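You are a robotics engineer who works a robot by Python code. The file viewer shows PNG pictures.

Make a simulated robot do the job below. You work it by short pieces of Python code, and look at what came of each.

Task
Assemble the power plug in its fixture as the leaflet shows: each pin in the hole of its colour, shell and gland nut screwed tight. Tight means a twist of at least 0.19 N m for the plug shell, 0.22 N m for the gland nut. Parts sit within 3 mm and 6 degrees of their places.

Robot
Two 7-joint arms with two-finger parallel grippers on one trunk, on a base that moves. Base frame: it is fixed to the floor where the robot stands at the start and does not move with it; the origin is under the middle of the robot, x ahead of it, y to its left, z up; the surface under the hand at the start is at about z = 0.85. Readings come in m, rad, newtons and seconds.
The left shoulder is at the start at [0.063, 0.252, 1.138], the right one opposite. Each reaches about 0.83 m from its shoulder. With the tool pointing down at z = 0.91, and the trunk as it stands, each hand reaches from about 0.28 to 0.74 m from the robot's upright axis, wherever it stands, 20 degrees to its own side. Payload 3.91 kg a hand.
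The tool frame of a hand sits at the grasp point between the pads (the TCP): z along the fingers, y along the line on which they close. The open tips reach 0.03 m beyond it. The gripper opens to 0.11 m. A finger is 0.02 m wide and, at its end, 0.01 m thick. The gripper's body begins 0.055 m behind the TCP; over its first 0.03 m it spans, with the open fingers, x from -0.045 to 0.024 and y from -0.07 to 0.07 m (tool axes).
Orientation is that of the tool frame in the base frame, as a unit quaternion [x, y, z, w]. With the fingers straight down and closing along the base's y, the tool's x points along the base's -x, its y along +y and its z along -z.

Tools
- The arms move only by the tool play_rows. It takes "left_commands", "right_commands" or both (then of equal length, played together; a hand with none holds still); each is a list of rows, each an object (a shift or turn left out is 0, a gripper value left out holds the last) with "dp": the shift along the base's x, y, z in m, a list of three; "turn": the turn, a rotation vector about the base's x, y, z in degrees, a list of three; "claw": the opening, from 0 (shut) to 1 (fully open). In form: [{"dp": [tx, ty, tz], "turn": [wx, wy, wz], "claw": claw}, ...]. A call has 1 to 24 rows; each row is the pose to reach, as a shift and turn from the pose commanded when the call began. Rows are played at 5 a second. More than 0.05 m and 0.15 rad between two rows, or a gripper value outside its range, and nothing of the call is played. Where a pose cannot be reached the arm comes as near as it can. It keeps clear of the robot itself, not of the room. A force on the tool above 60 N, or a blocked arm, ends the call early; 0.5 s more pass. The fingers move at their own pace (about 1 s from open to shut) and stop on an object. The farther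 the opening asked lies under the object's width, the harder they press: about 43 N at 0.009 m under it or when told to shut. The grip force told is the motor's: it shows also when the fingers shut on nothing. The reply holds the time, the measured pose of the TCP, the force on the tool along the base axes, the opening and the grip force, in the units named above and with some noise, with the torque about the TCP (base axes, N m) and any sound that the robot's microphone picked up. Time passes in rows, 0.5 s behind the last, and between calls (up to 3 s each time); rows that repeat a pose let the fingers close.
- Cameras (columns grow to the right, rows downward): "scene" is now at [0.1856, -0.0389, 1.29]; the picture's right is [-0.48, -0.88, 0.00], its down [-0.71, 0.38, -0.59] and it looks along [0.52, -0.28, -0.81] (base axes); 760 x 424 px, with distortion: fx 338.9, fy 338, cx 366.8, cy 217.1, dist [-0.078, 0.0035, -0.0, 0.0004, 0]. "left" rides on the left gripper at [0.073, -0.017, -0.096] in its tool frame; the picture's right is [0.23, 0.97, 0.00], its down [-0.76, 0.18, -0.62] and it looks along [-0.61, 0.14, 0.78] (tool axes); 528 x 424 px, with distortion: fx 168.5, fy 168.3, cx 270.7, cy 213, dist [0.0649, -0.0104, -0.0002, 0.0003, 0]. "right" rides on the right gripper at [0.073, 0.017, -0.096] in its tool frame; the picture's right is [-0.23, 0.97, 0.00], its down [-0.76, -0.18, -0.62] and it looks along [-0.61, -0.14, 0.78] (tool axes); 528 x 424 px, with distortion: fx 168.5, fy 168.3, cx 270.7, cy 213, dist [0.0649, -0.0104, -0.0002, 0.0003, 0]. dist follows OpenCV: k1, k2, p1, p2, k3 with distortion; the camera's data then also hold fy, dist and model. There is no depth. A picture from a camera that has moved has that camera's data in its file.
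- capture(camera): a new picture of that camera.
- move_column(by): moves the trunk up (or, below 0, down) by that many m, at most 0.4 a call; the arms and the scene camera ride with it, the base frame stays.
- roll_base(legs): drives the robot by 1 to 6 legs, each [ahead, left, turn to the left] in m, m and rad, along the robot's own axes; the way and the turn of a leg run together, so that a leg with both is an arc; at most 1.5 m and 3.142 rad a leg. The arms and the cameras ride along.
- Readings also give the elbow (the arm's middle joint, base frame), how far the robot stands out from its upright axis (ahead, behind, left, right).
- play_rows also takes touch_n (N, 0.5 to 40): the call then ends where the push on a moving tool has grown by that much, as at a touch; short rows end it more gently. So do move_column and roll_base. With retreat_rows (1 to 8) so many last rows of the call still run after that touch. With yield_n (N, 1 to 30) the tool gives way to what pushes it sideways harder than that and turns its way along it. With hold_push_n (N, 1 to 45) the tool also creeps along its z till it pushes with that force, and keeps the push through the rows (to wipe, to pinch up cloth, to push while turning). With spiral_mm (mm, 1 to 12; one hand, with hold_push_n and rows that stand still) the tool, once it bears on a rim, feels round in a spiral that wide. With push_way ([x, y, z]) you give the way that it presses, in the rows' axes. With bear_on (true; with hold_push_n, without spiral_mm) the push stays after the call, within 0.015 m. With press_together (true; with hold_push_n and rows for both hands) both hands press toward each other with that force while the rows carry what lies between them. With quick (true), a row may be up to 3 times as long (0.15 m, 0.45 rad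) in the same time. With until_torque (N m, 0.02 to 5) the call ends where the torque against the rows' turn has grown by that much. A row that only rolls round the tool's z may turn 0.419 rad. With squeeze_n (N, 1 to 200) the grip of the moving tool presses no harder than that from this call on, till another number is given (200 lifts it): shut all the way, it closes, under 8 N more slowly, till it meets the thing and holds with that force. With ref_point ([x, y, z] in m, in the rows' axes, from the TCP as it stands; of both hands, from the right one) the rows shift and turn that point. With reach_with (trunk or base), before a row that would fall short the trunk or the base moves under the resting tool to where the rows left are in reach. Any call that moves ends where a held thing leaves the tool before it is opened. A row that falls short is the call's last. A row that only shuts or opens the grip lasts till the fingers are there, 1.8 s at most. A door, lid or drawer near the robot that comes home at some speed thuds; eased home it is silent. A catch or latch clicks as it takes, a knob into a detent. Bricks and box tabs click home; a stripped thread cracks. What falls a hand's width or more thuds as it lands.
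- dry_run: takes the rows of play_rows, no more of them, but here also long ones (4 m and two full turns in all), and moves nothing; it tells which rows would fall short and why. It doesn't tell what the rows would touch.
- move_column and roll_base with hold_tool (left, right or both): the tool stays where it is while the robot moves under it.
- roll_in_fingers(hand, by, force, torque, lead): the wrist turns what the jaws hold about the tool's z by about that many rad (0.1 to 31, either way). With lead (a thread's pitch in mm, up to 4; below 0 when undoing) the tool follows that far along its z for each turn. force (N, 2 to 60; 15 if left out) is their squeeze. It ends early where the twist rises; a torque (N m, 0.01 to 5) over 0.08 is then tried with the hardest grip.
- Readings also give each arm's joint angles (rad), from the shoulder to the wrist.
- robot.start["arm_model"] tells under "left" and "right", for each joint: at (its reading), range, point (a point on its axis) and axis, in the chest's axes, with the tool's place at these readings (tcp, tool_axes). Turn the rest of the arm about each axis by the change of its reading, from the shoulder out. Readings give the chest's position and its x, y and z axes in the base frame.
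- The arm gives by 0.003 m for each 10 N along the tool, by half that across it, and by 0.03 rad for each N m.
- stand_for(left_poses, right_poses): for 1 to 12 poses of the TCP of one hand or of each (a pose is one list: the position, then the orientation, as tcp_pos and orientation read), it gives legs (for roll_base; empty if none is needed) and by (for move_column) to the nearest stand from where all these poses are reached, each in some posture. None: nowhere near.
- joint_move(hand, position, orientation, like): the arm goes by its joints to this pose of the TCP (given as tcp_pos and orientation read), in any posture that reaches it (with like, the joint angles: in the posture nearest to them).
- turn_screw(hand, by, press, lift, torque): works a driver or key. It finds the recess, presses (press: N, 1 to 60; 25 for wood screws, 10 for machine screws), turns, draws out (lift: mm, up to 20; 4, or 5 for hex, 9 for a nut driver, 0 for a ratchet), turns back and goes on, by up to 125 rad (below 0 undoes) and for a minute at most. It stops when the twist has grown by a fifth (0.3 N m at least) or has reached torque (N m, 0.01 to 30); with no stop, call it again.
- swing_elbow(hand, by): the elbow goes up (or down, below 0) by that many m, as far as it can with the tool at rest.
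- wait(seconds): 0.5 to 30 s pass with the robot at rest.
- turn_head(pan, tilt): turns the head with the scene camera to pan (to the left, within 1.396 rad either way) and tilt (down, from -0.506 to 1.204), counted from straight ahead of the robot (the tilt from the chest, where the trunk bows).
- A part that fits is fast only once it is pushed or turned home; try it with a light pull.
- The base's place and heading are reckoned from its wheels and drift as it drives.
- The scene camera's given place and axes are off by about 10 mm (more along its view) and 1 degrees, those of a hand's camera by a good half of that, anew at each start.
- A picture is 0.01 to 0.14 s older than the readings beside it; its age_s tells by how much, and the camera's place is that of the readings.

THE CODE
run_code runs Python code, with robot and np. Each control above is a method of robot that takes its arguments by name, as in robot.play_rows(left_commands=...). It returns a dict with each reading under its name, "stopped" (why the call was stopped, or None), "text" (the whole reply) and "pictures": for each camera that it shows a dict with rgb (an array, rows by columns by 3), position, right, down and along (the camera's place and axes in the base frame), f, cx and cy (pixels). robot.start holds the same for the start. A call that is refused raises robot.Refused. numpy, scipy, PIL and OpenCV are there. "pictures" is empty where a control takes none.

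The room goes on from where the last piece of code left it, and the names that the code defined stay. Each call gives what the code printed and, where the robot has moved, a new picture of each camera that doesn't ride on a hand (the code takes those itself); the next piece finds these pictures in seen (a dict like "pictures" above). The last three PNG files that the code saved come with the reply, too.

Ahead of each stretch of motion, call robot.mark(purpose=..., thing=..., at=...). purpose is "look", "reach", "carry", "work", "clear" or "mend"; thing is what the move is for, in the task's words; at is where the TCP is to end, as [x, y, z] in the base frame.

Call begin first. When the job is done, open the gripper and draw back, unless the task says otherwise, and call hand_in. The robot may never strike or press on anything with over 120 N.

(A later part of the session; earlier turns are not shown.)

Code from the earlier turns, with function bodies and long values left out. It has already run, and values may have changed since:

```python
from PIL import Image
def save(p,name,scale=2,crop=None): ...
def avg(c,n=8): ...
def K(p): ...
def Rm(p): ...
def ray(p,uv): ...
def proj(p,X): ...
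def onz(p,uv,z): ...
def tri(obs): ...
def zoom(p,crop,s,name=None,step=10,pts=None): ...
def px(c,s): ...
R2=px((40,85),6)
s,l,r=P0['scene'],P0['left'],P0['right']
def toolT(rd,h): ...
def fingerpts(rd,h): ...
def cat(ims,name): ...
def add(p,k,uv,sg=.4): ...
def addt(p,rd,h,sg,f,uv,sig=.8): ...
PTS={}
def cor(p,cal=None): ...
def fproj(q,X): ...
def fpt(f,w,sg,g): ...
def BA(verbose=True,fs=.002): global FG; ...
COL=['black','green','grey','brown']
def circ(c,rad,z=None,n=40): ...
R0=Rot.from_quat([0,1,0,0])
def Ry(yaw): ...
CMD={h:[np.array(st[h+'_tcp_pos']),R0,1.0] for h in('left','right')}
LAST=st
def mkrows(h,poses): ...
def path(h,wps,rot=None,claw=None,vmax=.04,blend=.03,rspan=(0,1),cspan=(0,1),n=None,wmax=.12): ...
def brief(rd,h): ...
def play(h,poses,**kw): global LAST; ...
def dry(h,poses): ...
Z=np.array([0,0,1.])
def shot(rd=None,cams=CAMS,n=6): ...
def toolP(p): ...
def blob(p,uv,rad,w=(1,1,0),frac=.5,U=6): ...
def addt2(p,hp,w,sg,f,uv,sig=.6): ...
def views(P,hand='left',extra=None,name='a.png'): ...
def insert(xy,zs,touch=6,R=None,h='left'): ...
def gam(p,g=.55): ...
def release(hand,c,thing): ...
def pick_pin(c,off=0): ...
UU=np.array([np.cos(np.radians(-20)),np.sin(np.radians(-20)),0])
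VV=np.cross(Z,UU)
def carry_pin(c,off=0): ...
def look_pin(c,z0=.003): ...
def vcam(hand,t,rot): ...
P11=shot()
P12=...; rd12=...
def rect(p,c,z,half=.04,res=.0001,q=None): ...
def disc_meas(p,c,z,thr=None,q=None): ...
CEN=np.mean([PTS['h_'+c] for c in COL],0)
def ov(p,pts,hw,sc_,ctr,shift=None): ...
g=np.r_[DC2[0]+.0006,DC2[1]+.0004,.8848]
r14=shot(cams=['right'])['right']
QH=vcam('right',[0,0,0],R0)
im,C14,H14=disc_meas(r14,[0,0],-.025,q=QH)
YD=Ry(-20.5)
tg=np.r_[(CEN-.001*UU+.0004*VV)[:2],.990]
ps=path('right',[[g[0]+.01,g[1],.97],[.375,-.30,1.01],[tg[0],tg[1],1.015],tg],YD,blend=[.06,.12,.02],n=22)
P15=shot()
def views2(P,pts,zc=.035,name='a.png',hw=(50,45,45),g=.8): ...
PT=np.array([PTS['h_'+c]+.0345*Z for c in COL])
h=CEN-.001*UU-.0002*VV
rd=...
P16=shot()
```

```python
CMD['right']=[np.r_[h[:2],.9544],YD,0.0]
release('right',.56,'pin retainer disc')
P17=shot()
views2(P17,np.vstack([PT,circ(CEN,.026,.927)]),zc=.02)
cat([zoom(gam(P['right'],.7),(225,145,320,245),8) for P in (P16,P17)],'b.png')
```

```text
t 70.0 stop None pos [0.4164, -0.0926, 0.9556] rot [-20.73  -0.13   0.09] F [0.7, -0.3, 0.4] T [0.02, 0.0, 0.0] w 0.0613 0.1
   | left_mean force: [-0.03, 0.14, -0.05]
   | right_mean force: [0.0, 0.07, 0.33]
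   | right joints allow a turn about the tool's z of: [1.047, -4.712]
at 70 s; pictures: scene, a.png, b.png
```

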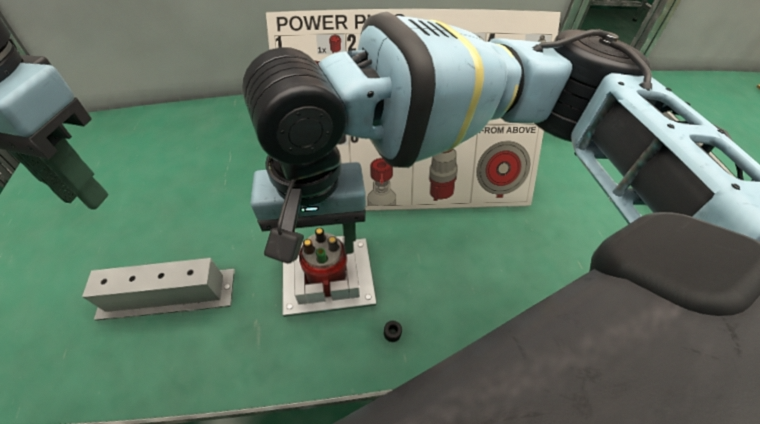

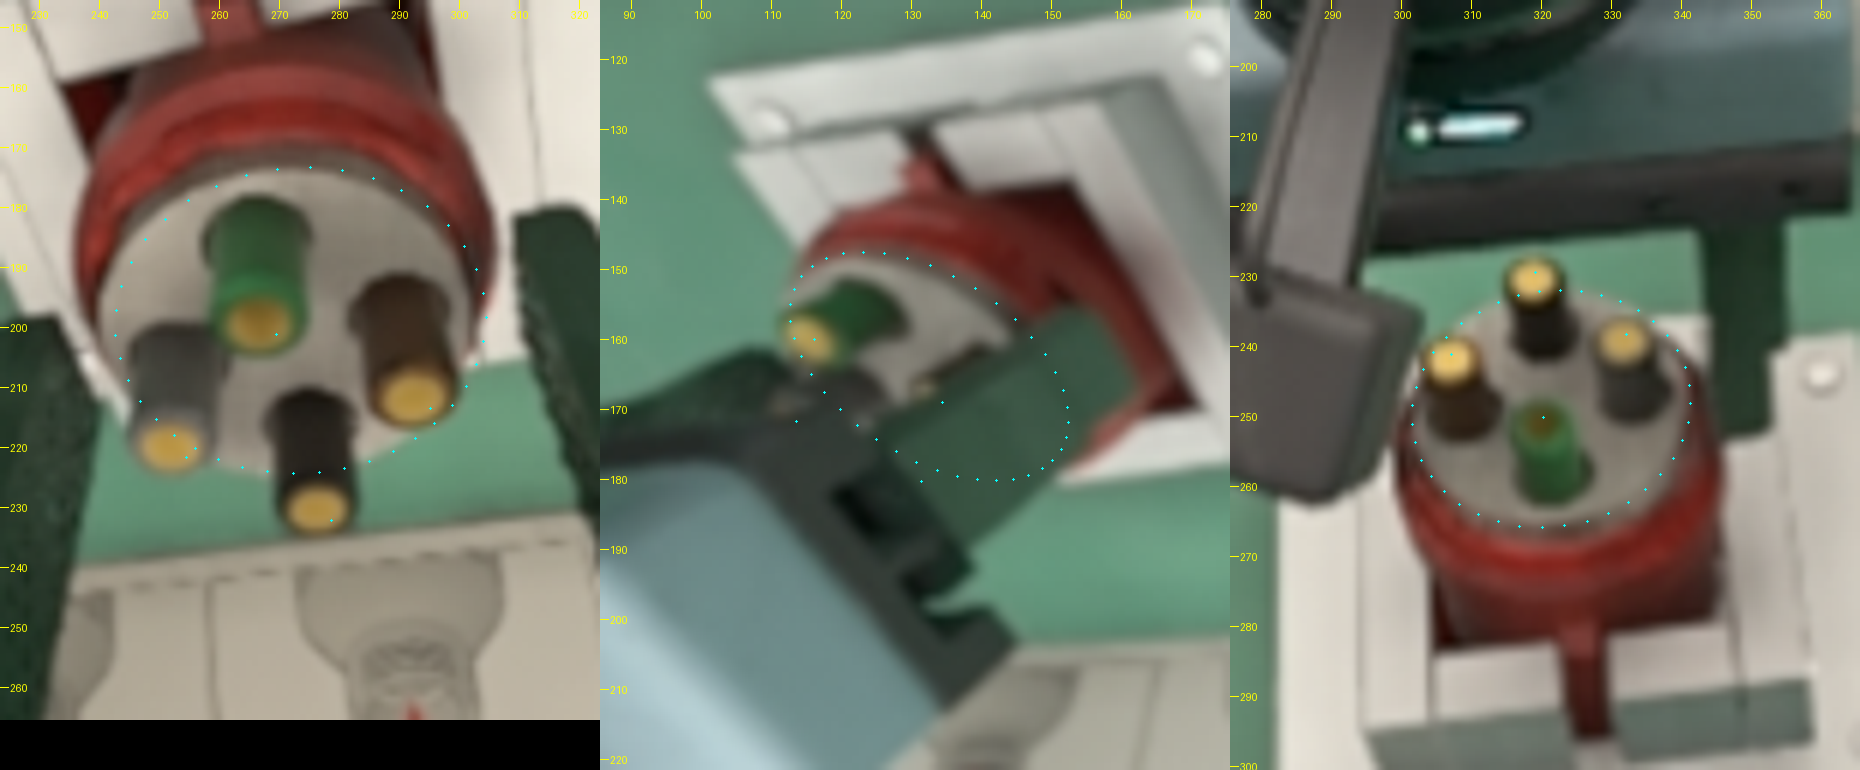

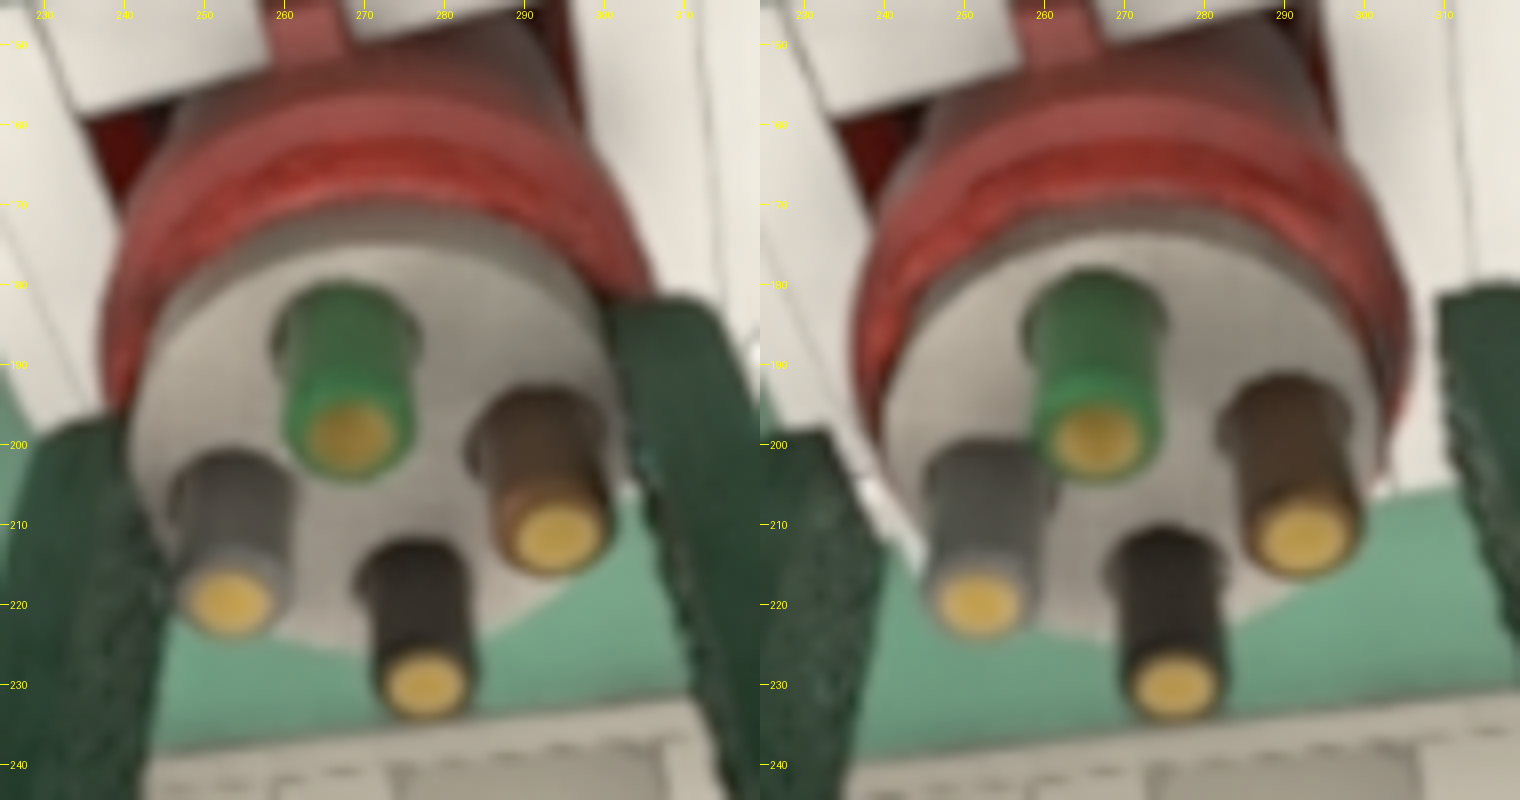

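```python
hx=CEN-.0003*UU-.0003*VV
robot.mark(purpose='work',thing='pin retainer disc',at=[hx[0],hx[1],.957])
rd=play('right',[(np.r_[hx[:2],.959],YD,.56),(np.r_[hx[:2],.9615],YD,.52),(np.r_[hx[:2],.962],YD,.40)])
print(rd['right_gripper_width'])
if rd['right_gripper_width']<.046:
    rd=play('right',[(np.r_[hx[:2],z],YD,None) for z in (.959,.957,.955,.953,.951)])
    P18=shot()
    cat([zoom(gam(P['right'],.7),(225,145,320,245),8) for P in (P17,P18)],'b.png')
```

```text
t 71.5 stop None pos [0.418, -0.0937, 0.9623] rot [-20.73  -0.13   0.09] F [-0.4, -1.0, 0.0] T [-0.03, -0.01, 0.0] w 0.044 0.1
   | right joints allow a turn about the tool's z of: [1.047, -4.712]
0.044
t 72.8 stop None pos [0.4188, -0.0925, 0.9608] rot [-20.73  -0.47   0.03] F [-1.8, -3.0, 22.8] T [-0.17, 0.1, 0.0] w 0.0441 0.0
   | right joints allow a turn about the tool's z of: [1.222, -4.712]
at 73 s; pictures: scene, b.png
```

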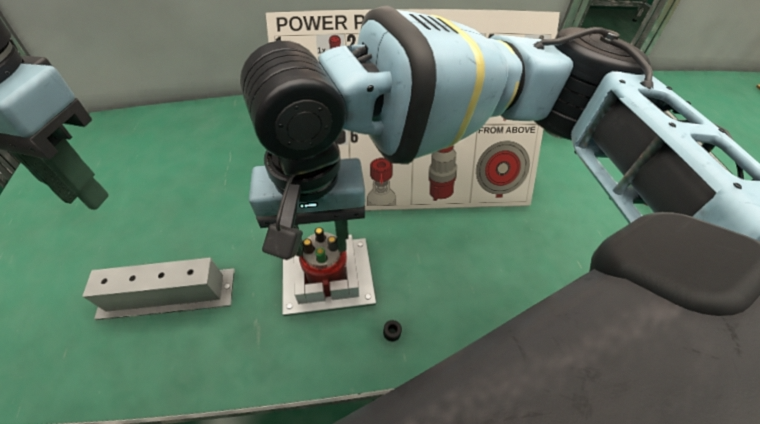

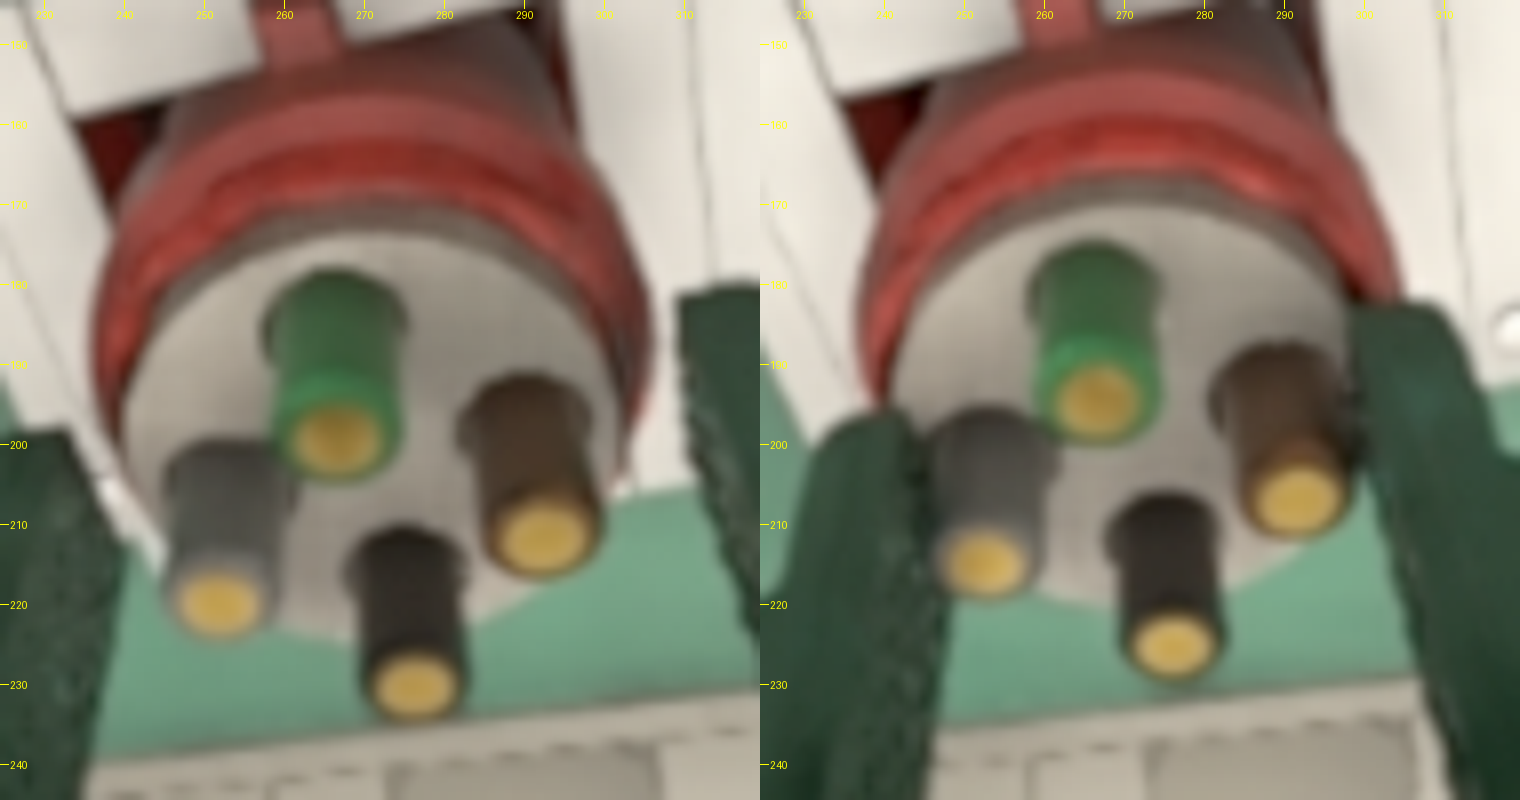

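```python
s12=cor(P12['scene']); T5=px((460,20),5); rc=cor(r)
print('top',tri([(s12,T5(595,348)),(rc,R2(570,1084))]))
# leaflet plane
bl,br=PTS['leafBL'],PTS['leafBR']; e=(br-bl)/np.linalg.norm(br-bl)
o,d=ray(s12,(560,11)); TR=o+d*((br-o)@e)/(d@e); print('TR',TR)
def shellpts(c,z0,n=30):
    return np.vstack([circ(c,rr,z0+z,n) for rr,z in SP])
SP=[(.0325,0),(.0325,.018),(.028,.025),(.028,.055),(.016,.075),(.016,.097)]
for zz in (.94,.945,.95): print(zz,onz(s12,T5(595,348),zz),onz(rc,R2(570,1084),zz))
SH=np.array([.505,-.686,.849])
cat([ov(P12['scene'],shellpts(SH,.849),36,11,SH+.045*Z),ov(r,shellpts(SH,.849),30,13,SH+.045*Z)],'a.png')
print(LAST['right_elbow'],rd12['right_elbow'],rd12['right_joint angles'])
```

```text
top (array([ 0.51169782, -0.68499084,  0.9431828 ]), [array([-0.,  0.]), array([-0.,  0.])])
TR [ 0.51460304 -0.5293916   1.11367444]
0.94 [ 0.51465134 -0.69082787  0.94      ] [ 0.51509589 -0.68987242  0.94      ]
0.945 [ 0.51013853 -0.68186698  0.945     ] [ 0.50961184 -0.68201648  0.945     ]
0.95 [ 0.50562571 -0.6729061   0.95      ] [ 0.50412779 -0.67416054  0.95      ]
[0.3651, -0.3908, 1.1123] [-0.0388, -0.5488, 1.2499] [1.258, 2.129, -1.267, 2.119, 1.723, -1.049, 0.01]
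at 73 s; pictures: a.png
```

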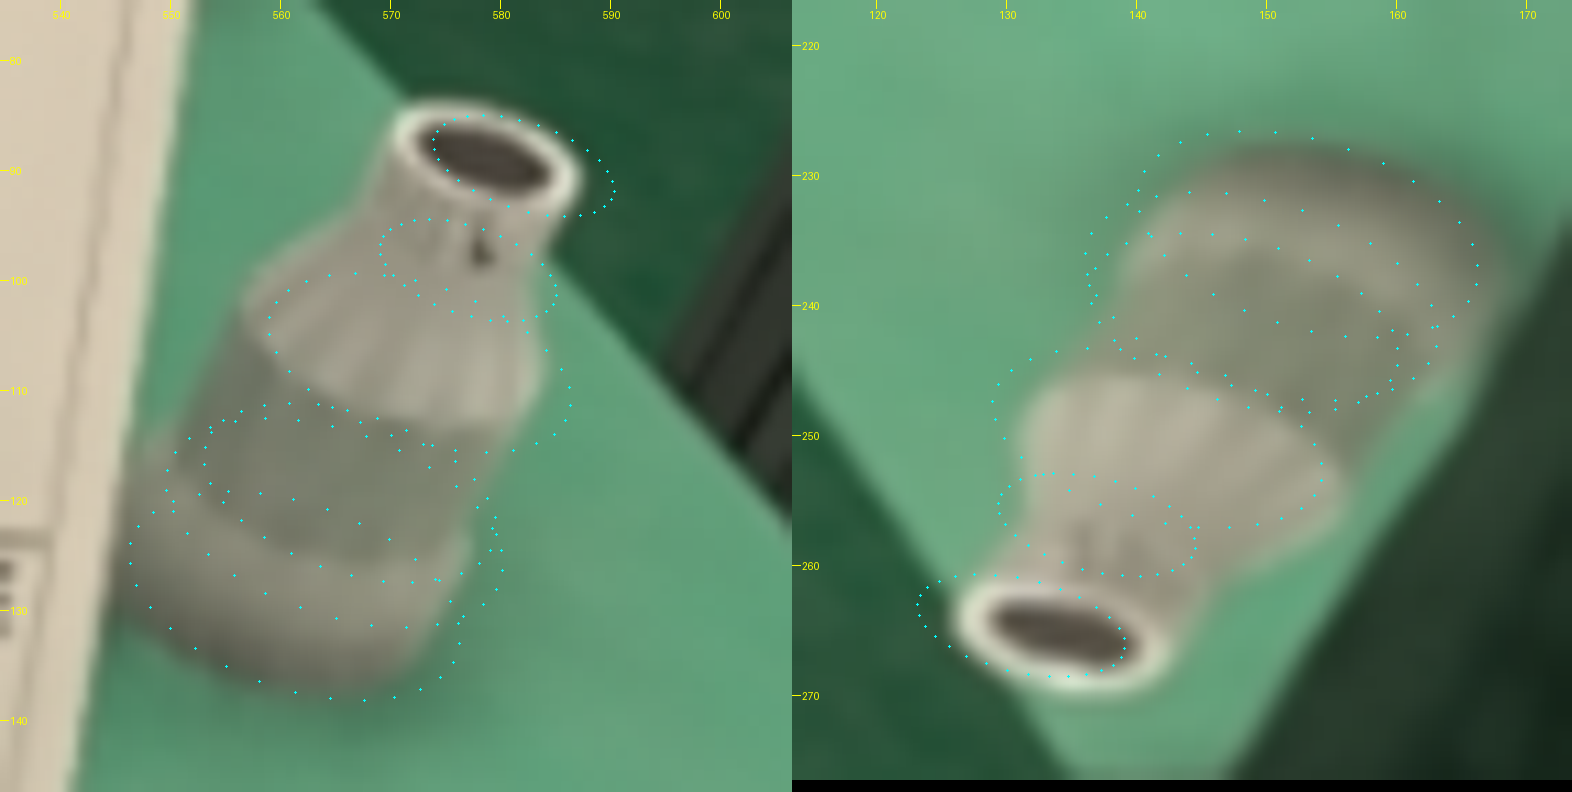

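```python
SH=np.array([.510,-.682,.849]); p=CMD['right'][0]
YS=Ry(-30)
ps=path('right',[[p[0],p[1],1.035],[.325,-.585,1.04],[SH[0],SH[1],1.02],[SH[0],SH[1],.99]],YS,.78,blend=[.035,.1,.025],n=24,rspan=(.1,.9),cspan=(.1,.9))
o=dry('right',ps)
if o['text'].startswith('every'):
    robot.mark(purpose='reach',thing='plug shell',at=[SH[0],SH[1],.908])
    rd=play('right',ps); P19=shot(); print(toolP(P19['right'])[0],rd['right_elbow'],rd['right_joint angles'])
    cat([ov(P19['right'],shellpts(SH,.849),50,8,SH+.045*Z),zoom(P19['right'],(220,125,320,225),8)],'a.png')
    cat([ov(P19[c],np.vstack([PT,circ(CEN,.026,.928)]),30,12,CEN+.015*Z) for c in('left','scene')],'b.png')
```

```text
every row is in reach
t 77.9 stop None pos [0.5099, -0.6818, 0.9895] rot [-29.91  -0.03   0.11] F [0.7, 0.7, -0.1] T [-0.03, -0.03, 0.0] w 0.0852 0.1
   | right joints allow a turn about the tool's z of: [2.793, -3.142]
[ 0.50873845 -0.68207598  0.9907747 ] [0.2401, -0.5353, 1.1435] [2.011, 1.094, -1.326, 0.703, 1.395, -1.707, 0.117]
at 78 s; pictures: scene, a.png, b.png
```

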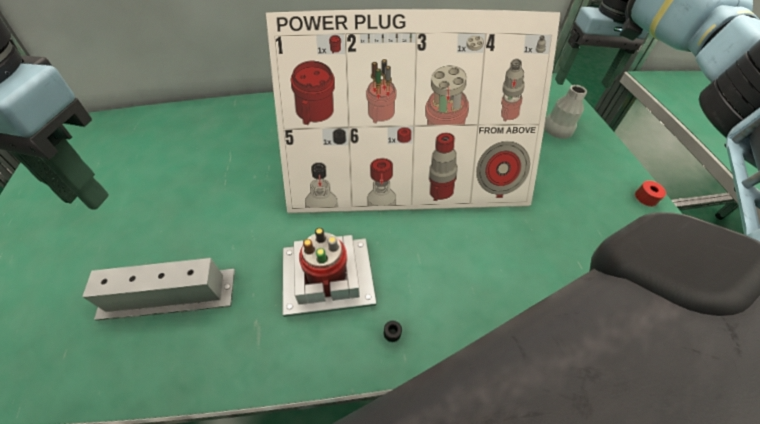

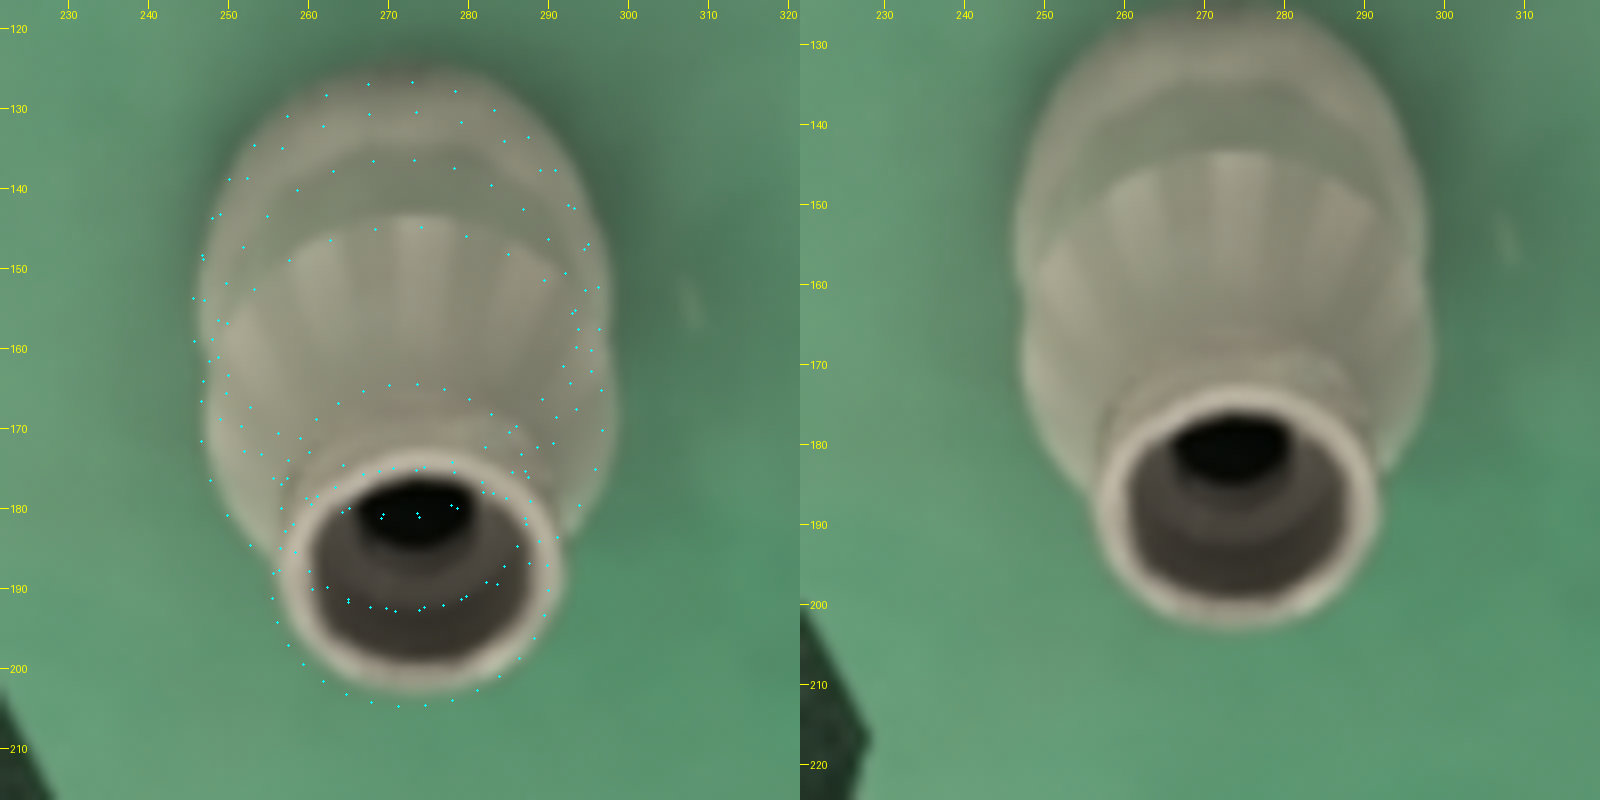

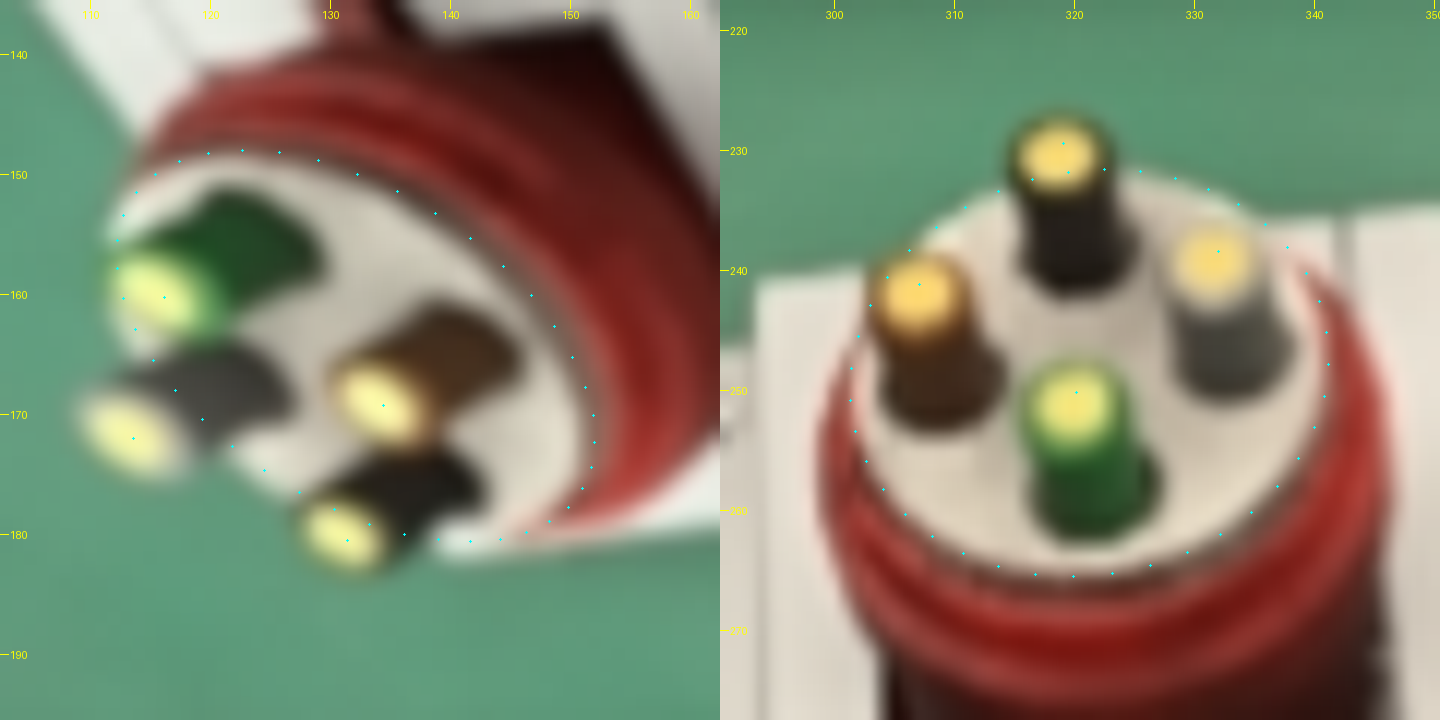

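```python
g=np.array([.5100,-.6804,.908])
rd=play('right',path('right',[g],vmax=.025)+[(g,YS,0.0)],squeeze_n=40)
r20=shot(cams=['right'])['right']
SP=[(.033,0),(.033,.018),(.0285,.025),(.0285,.056),(.0162,.096),(.0128,.096)]
zoom(r20,(200,140,350,290),6,'a.png',pts=fproj(QH,shellpts([0,0],-.059)))
# body position against the fixture, from the two standing cameras
def pins_in(P):
    out=[]
    for c in('left','scene'):
        q=cor(P[c]); d=np.mean([blob(P[c],fproj(q,X),5,(1,.6,-.7))[0]-fproj(q,X) for X in PT],0)
        ks=['s_nl','s_fl'] if c=='left' else ['s_nl','s_nr','s_fl','s_fr']
        f=np.mean([blob(P[c],fproj(q,PTS[k]),3,(0,0,1))[0]-fproj(q,PTS[k]) for k in ks],0)
        out.append((c,d.round(2),f.round(2)))
    return out
print(pins_in(P11),pins_in(P19),sep='\n')
```

```text
t 80.4 stop None pos [0.5119, -0.6797, 0.9088] rot [-29.91  -0.14   0.08] F [-0.3, 0.3, 0.2] T [0.02, 0.03, -0.03] w 0.0531 42.7
   | right joints allow a turn about the tool's z of: [2.793, -3.142]
[('left', array([-0.05,  0.8 ]), array([-0.25,  1.  ])), ('scene', array([-0.07, -0.02]), array([0.06, 0.03]))]
[('left', array([-0.51, -0.16]), array([-0.19,  0.84])), ('scene', array([-0.26,  0.87]), array([ 0.12, -0.08]))]
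at 80 s; pictures: scene, a.png
```

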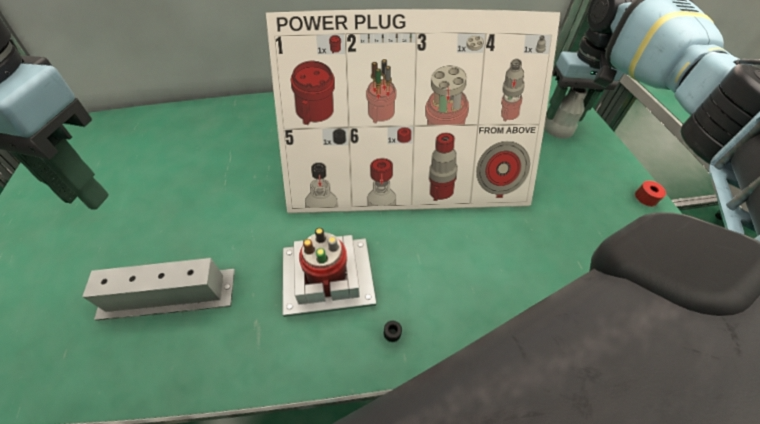

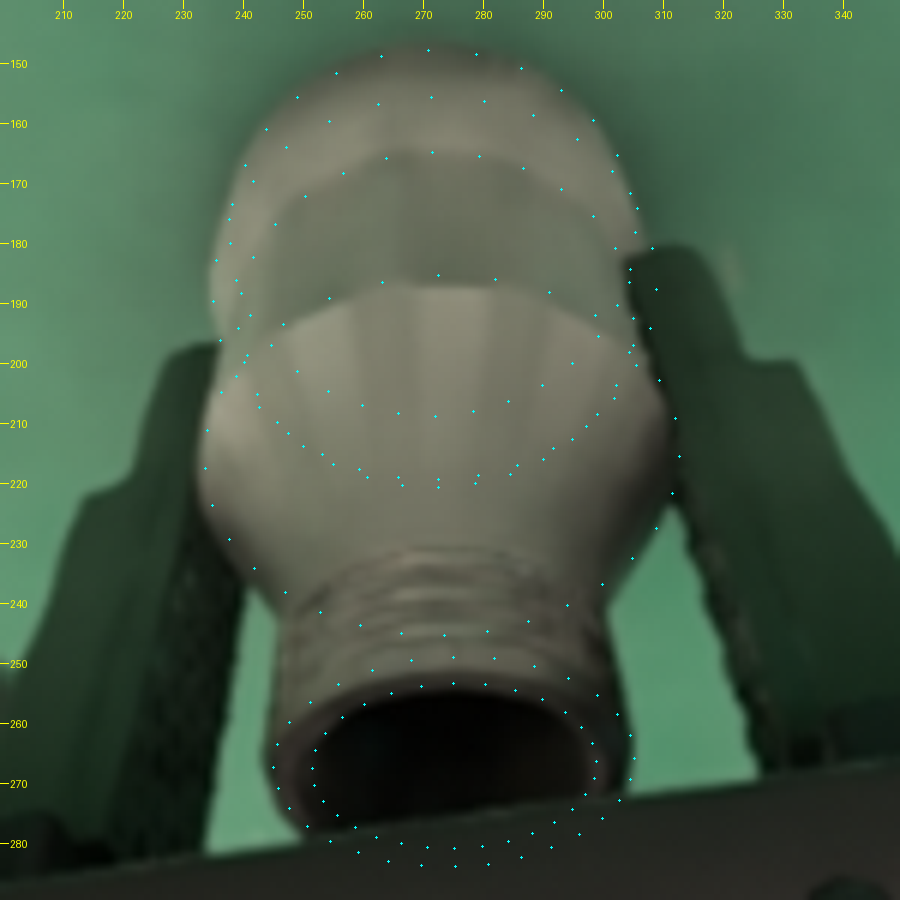

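```python
CB=CEN-.0009*UU
ps=path('right',[[g[0]-.01,g[1],1.0],[.315,-.585,1.04],[CB[0],CB[1],1.05],[CB[0],CB[1],1.018]],Ry(100),blend=[.06,.1,.028],n=24,rspan=(.05,.98))
print(max(np.linalg.norm(ps[i+1][0]-ps[i][0]) for i in range(23)))
o=dry('right',ps)
if o['text'].startswith('every'):
    robot.mark(purpose='carry',thing='plug shell',at=[CB[0],CB[1],.98])
    rd=play('right',ps); P21=shot(); print(toolP(P21['right'])[0],CB,rd['right_elbow'],rd['right_joint angles'])
    views2(P21,np.vstack([shellpts(CB,1.018-.059),circ(CB,.0292,.9233)]),zc=.06,hw=(55,65,55))
```

```text
0.043640782490740715
every row is in reach
t 85.5 stop None pos [0.4199, -0.0906, 1.0176] rot [99.98  0.18  0.15] F [0.3, 0.5, -0.3] T [0.0, 0.02, 0.02] w 0.0531 42.8
   | right joints allow a turn about the tool's z of: [3.316, -2.618]
[ 0.42081331 -0.09426281  1.01711458] [ 0.41768455 -0.09354408  0.91336745] [0.3662, -0.3918, 1.1553] [2.073, 0.524, -1.401, 2.002, 1.686, -1.726, -0.251]
at 86 s; pictures: scene, a.png
```

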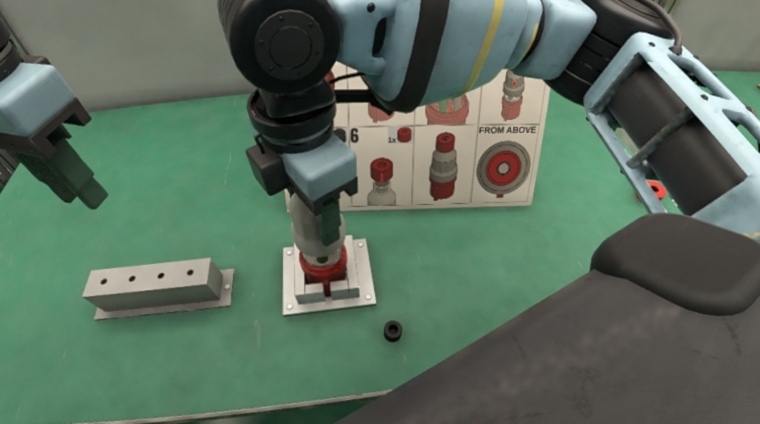

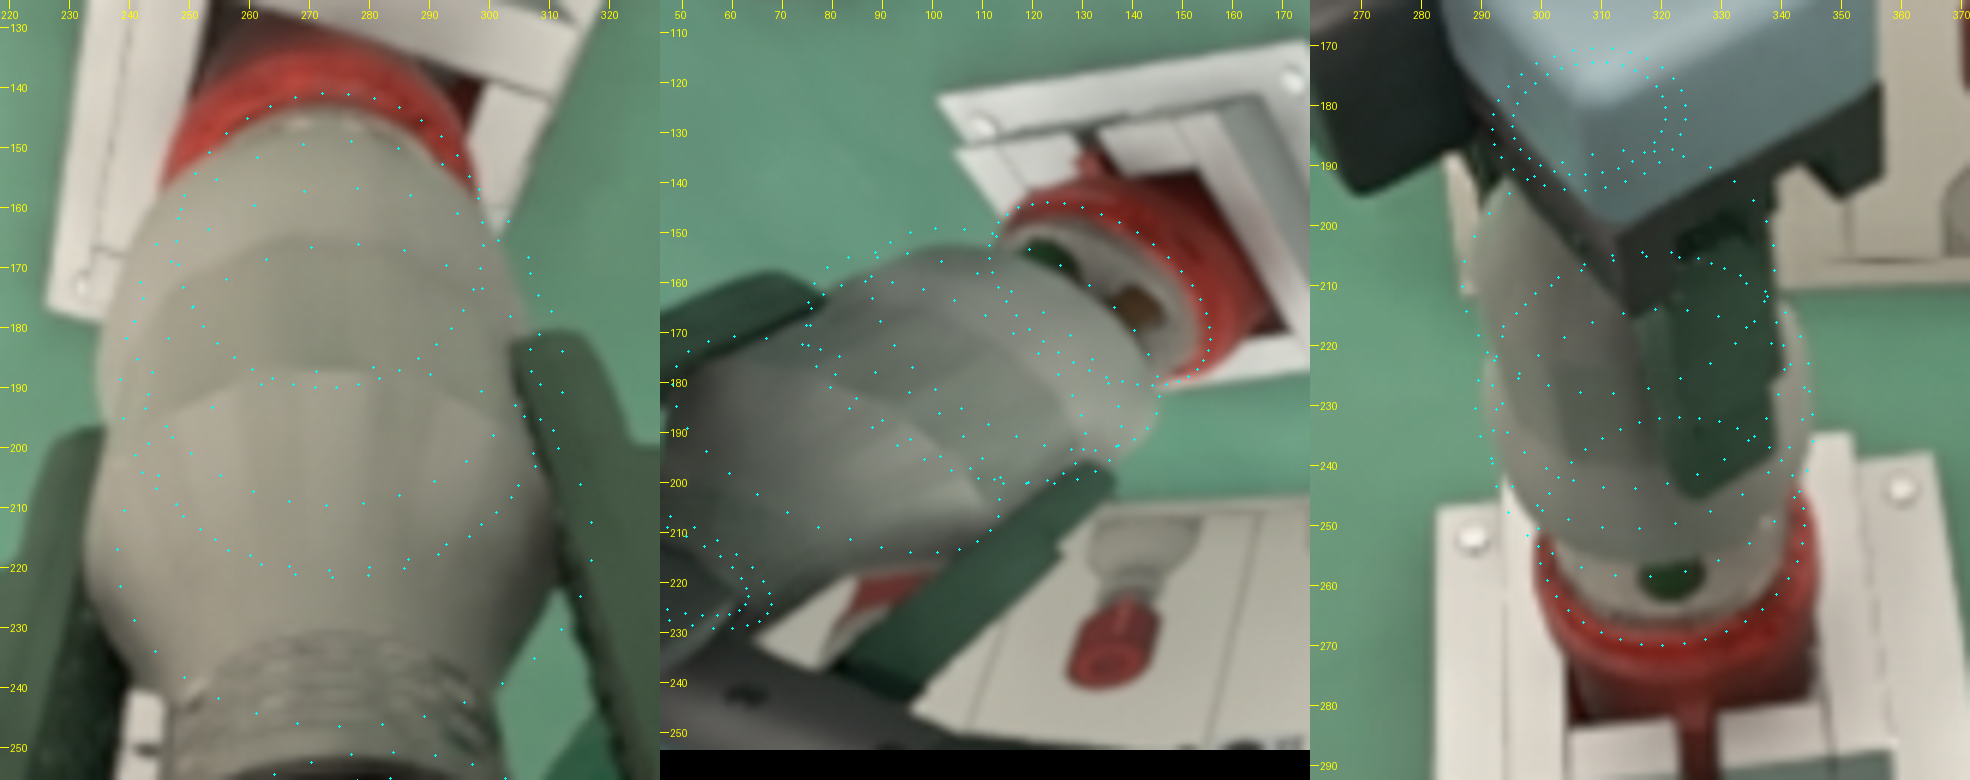

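```python
YS=Ry(100)
rd=play('right',path('right',[np.r_[CB[:2],.991]],n=6))
P22=shot(); print(toolP(P22['right'])[0],CB)
SP=[(.033,0),(.033,.018)]
views2(P22,np.vstack([shellpts(CB,.991-.059,48),circ(CB,.0325,.915,48)]),zc=.02,hw=(47,41,41))
views2(P22,None,zc=.02,hw=(47,41,41),name='b.png')
```

```text
t 87.1 stop None pos [0.4192, -0.0937, 0.9909] rot [99.82  0.16 -0.01] F [0.1, 0.4, -0.7] T [0.0, 0.03, 0.02] w 0.0531 42.9
   | right joints allow a turn about the tool's z of: [3.316, -2.618]
[ 0.42064335 -0.09532317  0.99162492] [ 0.41768455 -0.09354408  0.91336745]
at 87 s; pictures: scene, a.png, b.png
```

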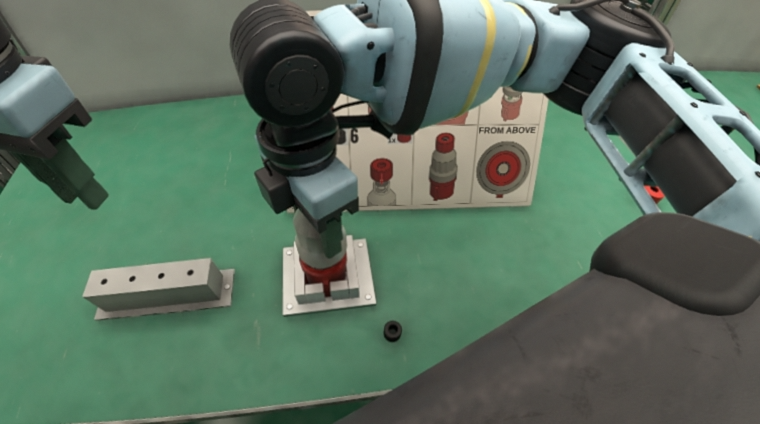

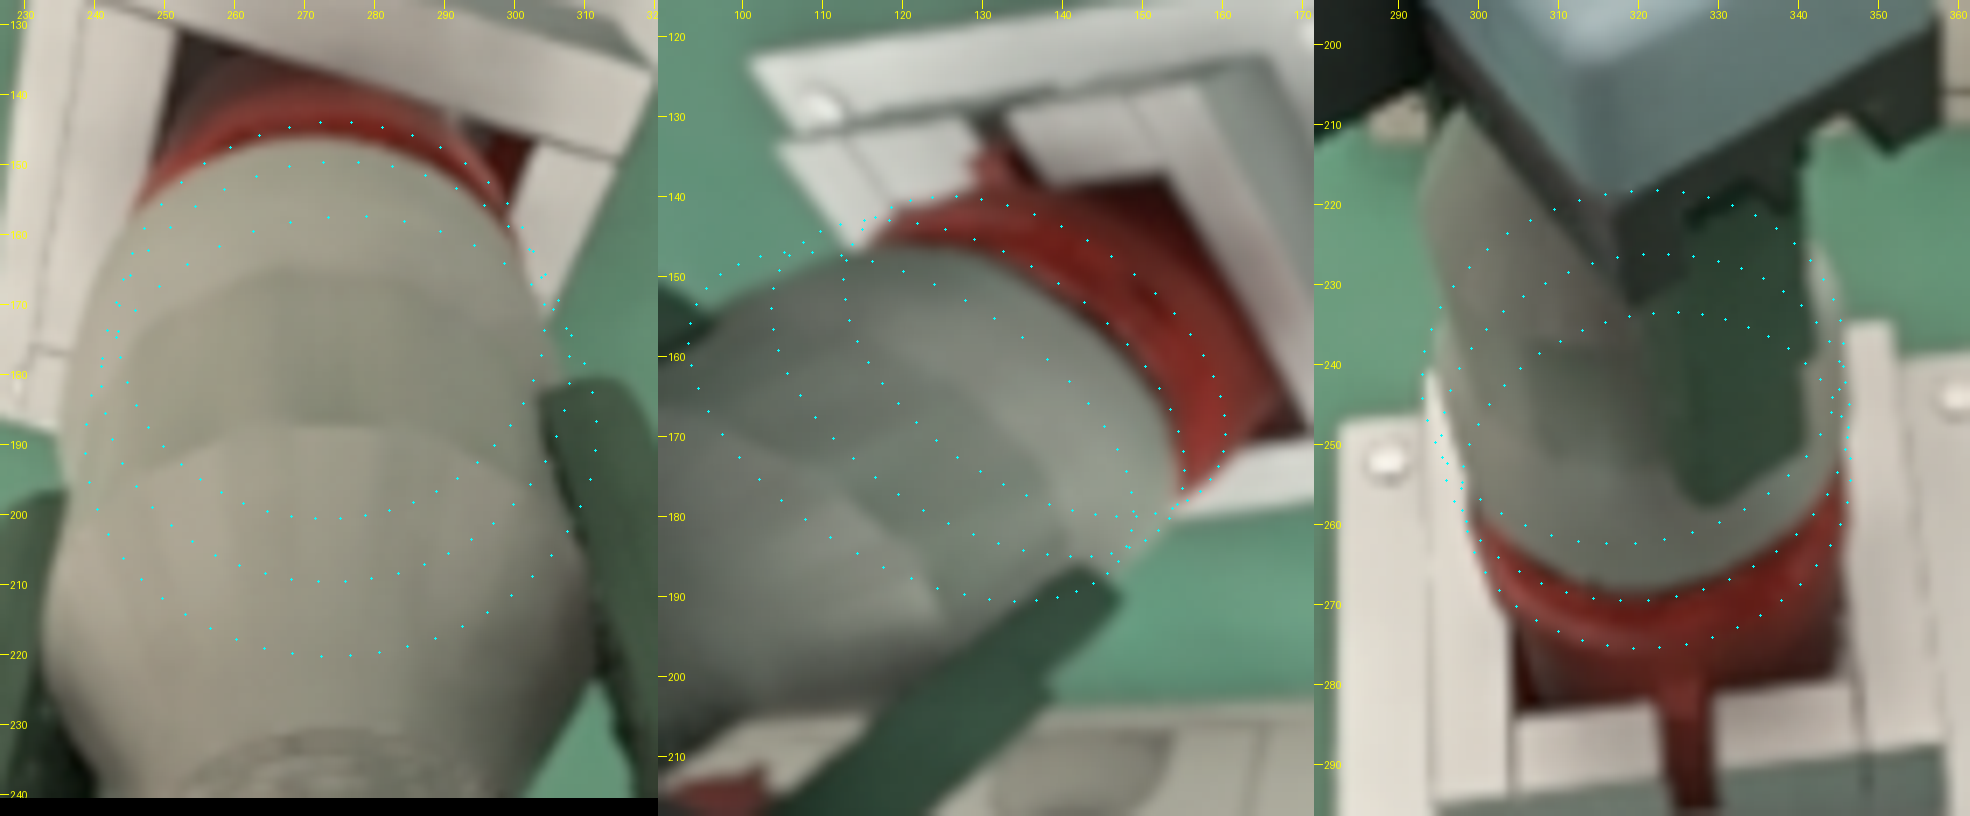

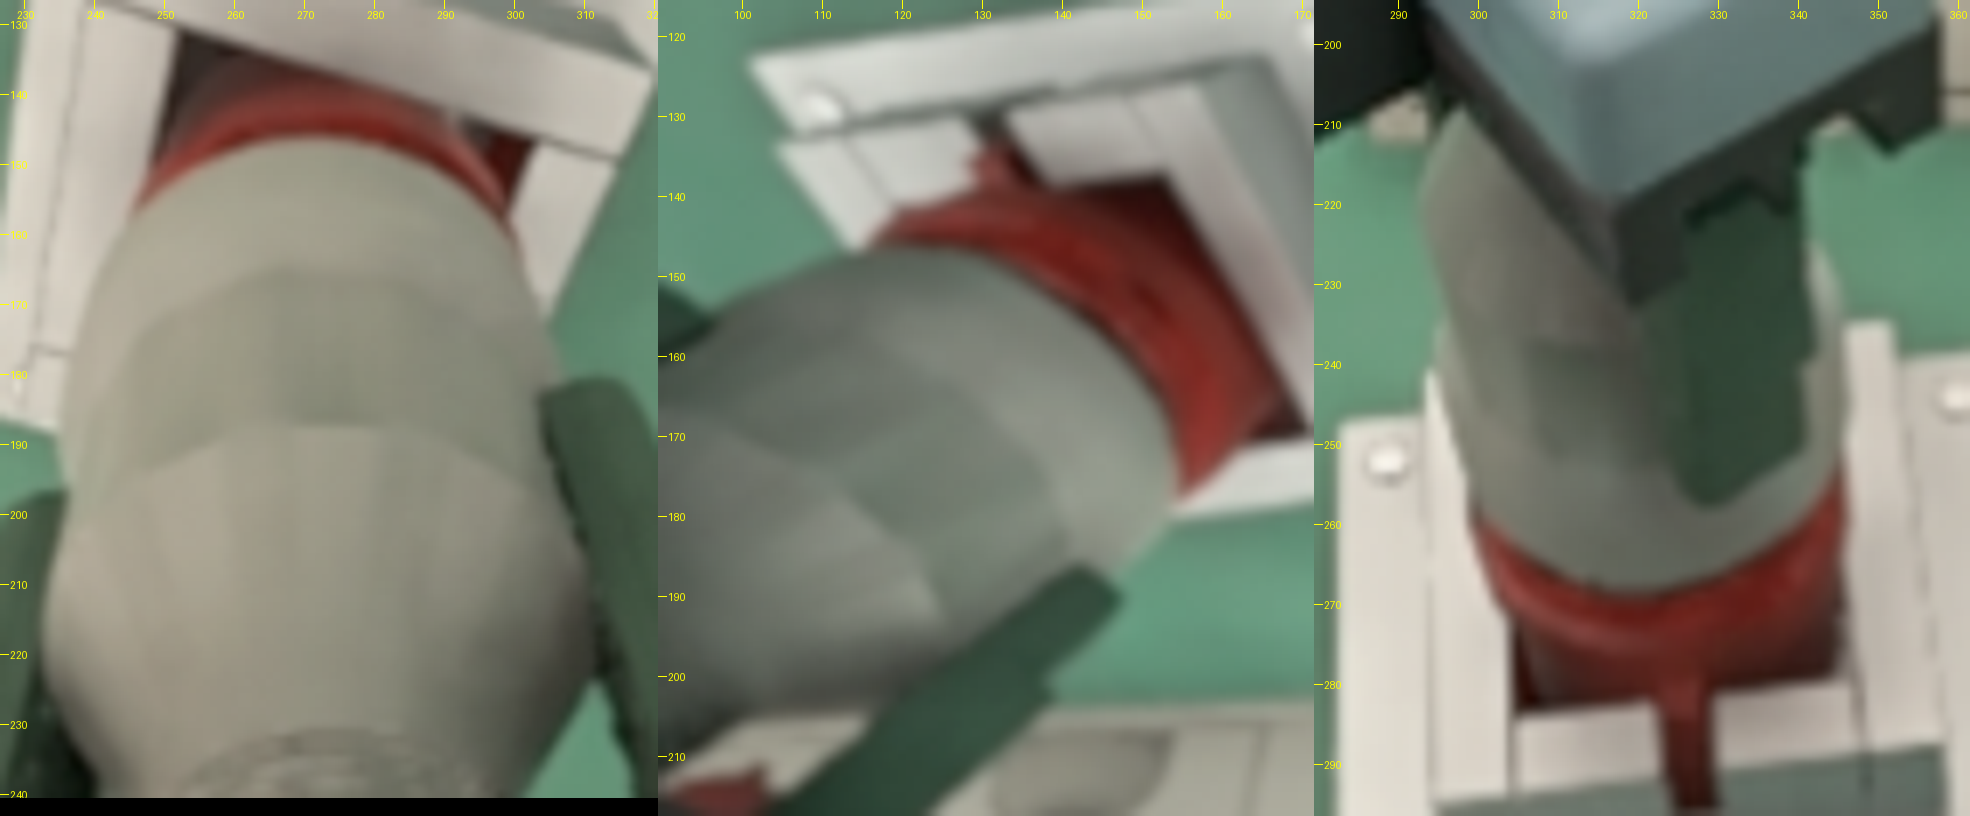

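```python
h=CB-.0010*UU
rd=insert(h,[.9895,.988,.986,.984,.982,.980,.978,.976,.974,.972,.970],touch=5,R=YS,h='right')
P23=shot(); print(toolP(P23['right'])[0],CB)
views2(P23,None,zc=.02,hw=(47,41,41),name='b.png')
```

```text
t 89.2 stop stopped in row 8 (right hand): the force on the tool changed by as much as was asked; the commanded pose now lies on the row's line, as far along as the tool got pos [0.4183, -0.0915, 0.982] rot [99.82  0.16 -0.01] F [0.7, -0.4, 0.1] T [-0.03, 0.01, 0.02] w 0.0531 42.6
   | right joints allow a turn about the tool's z of: [3.142, -2.618]
   | stopped in row 8 (right hand): the force on the tool changed by as much as was asked; the commanded pose now lies on the row's line, as far along as the tool got
[ 0.41910328 -0.09325446  0.98113722] [ 0.41768455 -0.09354408  0.91336745]
at 89 s; pictures: scene, b.png
```

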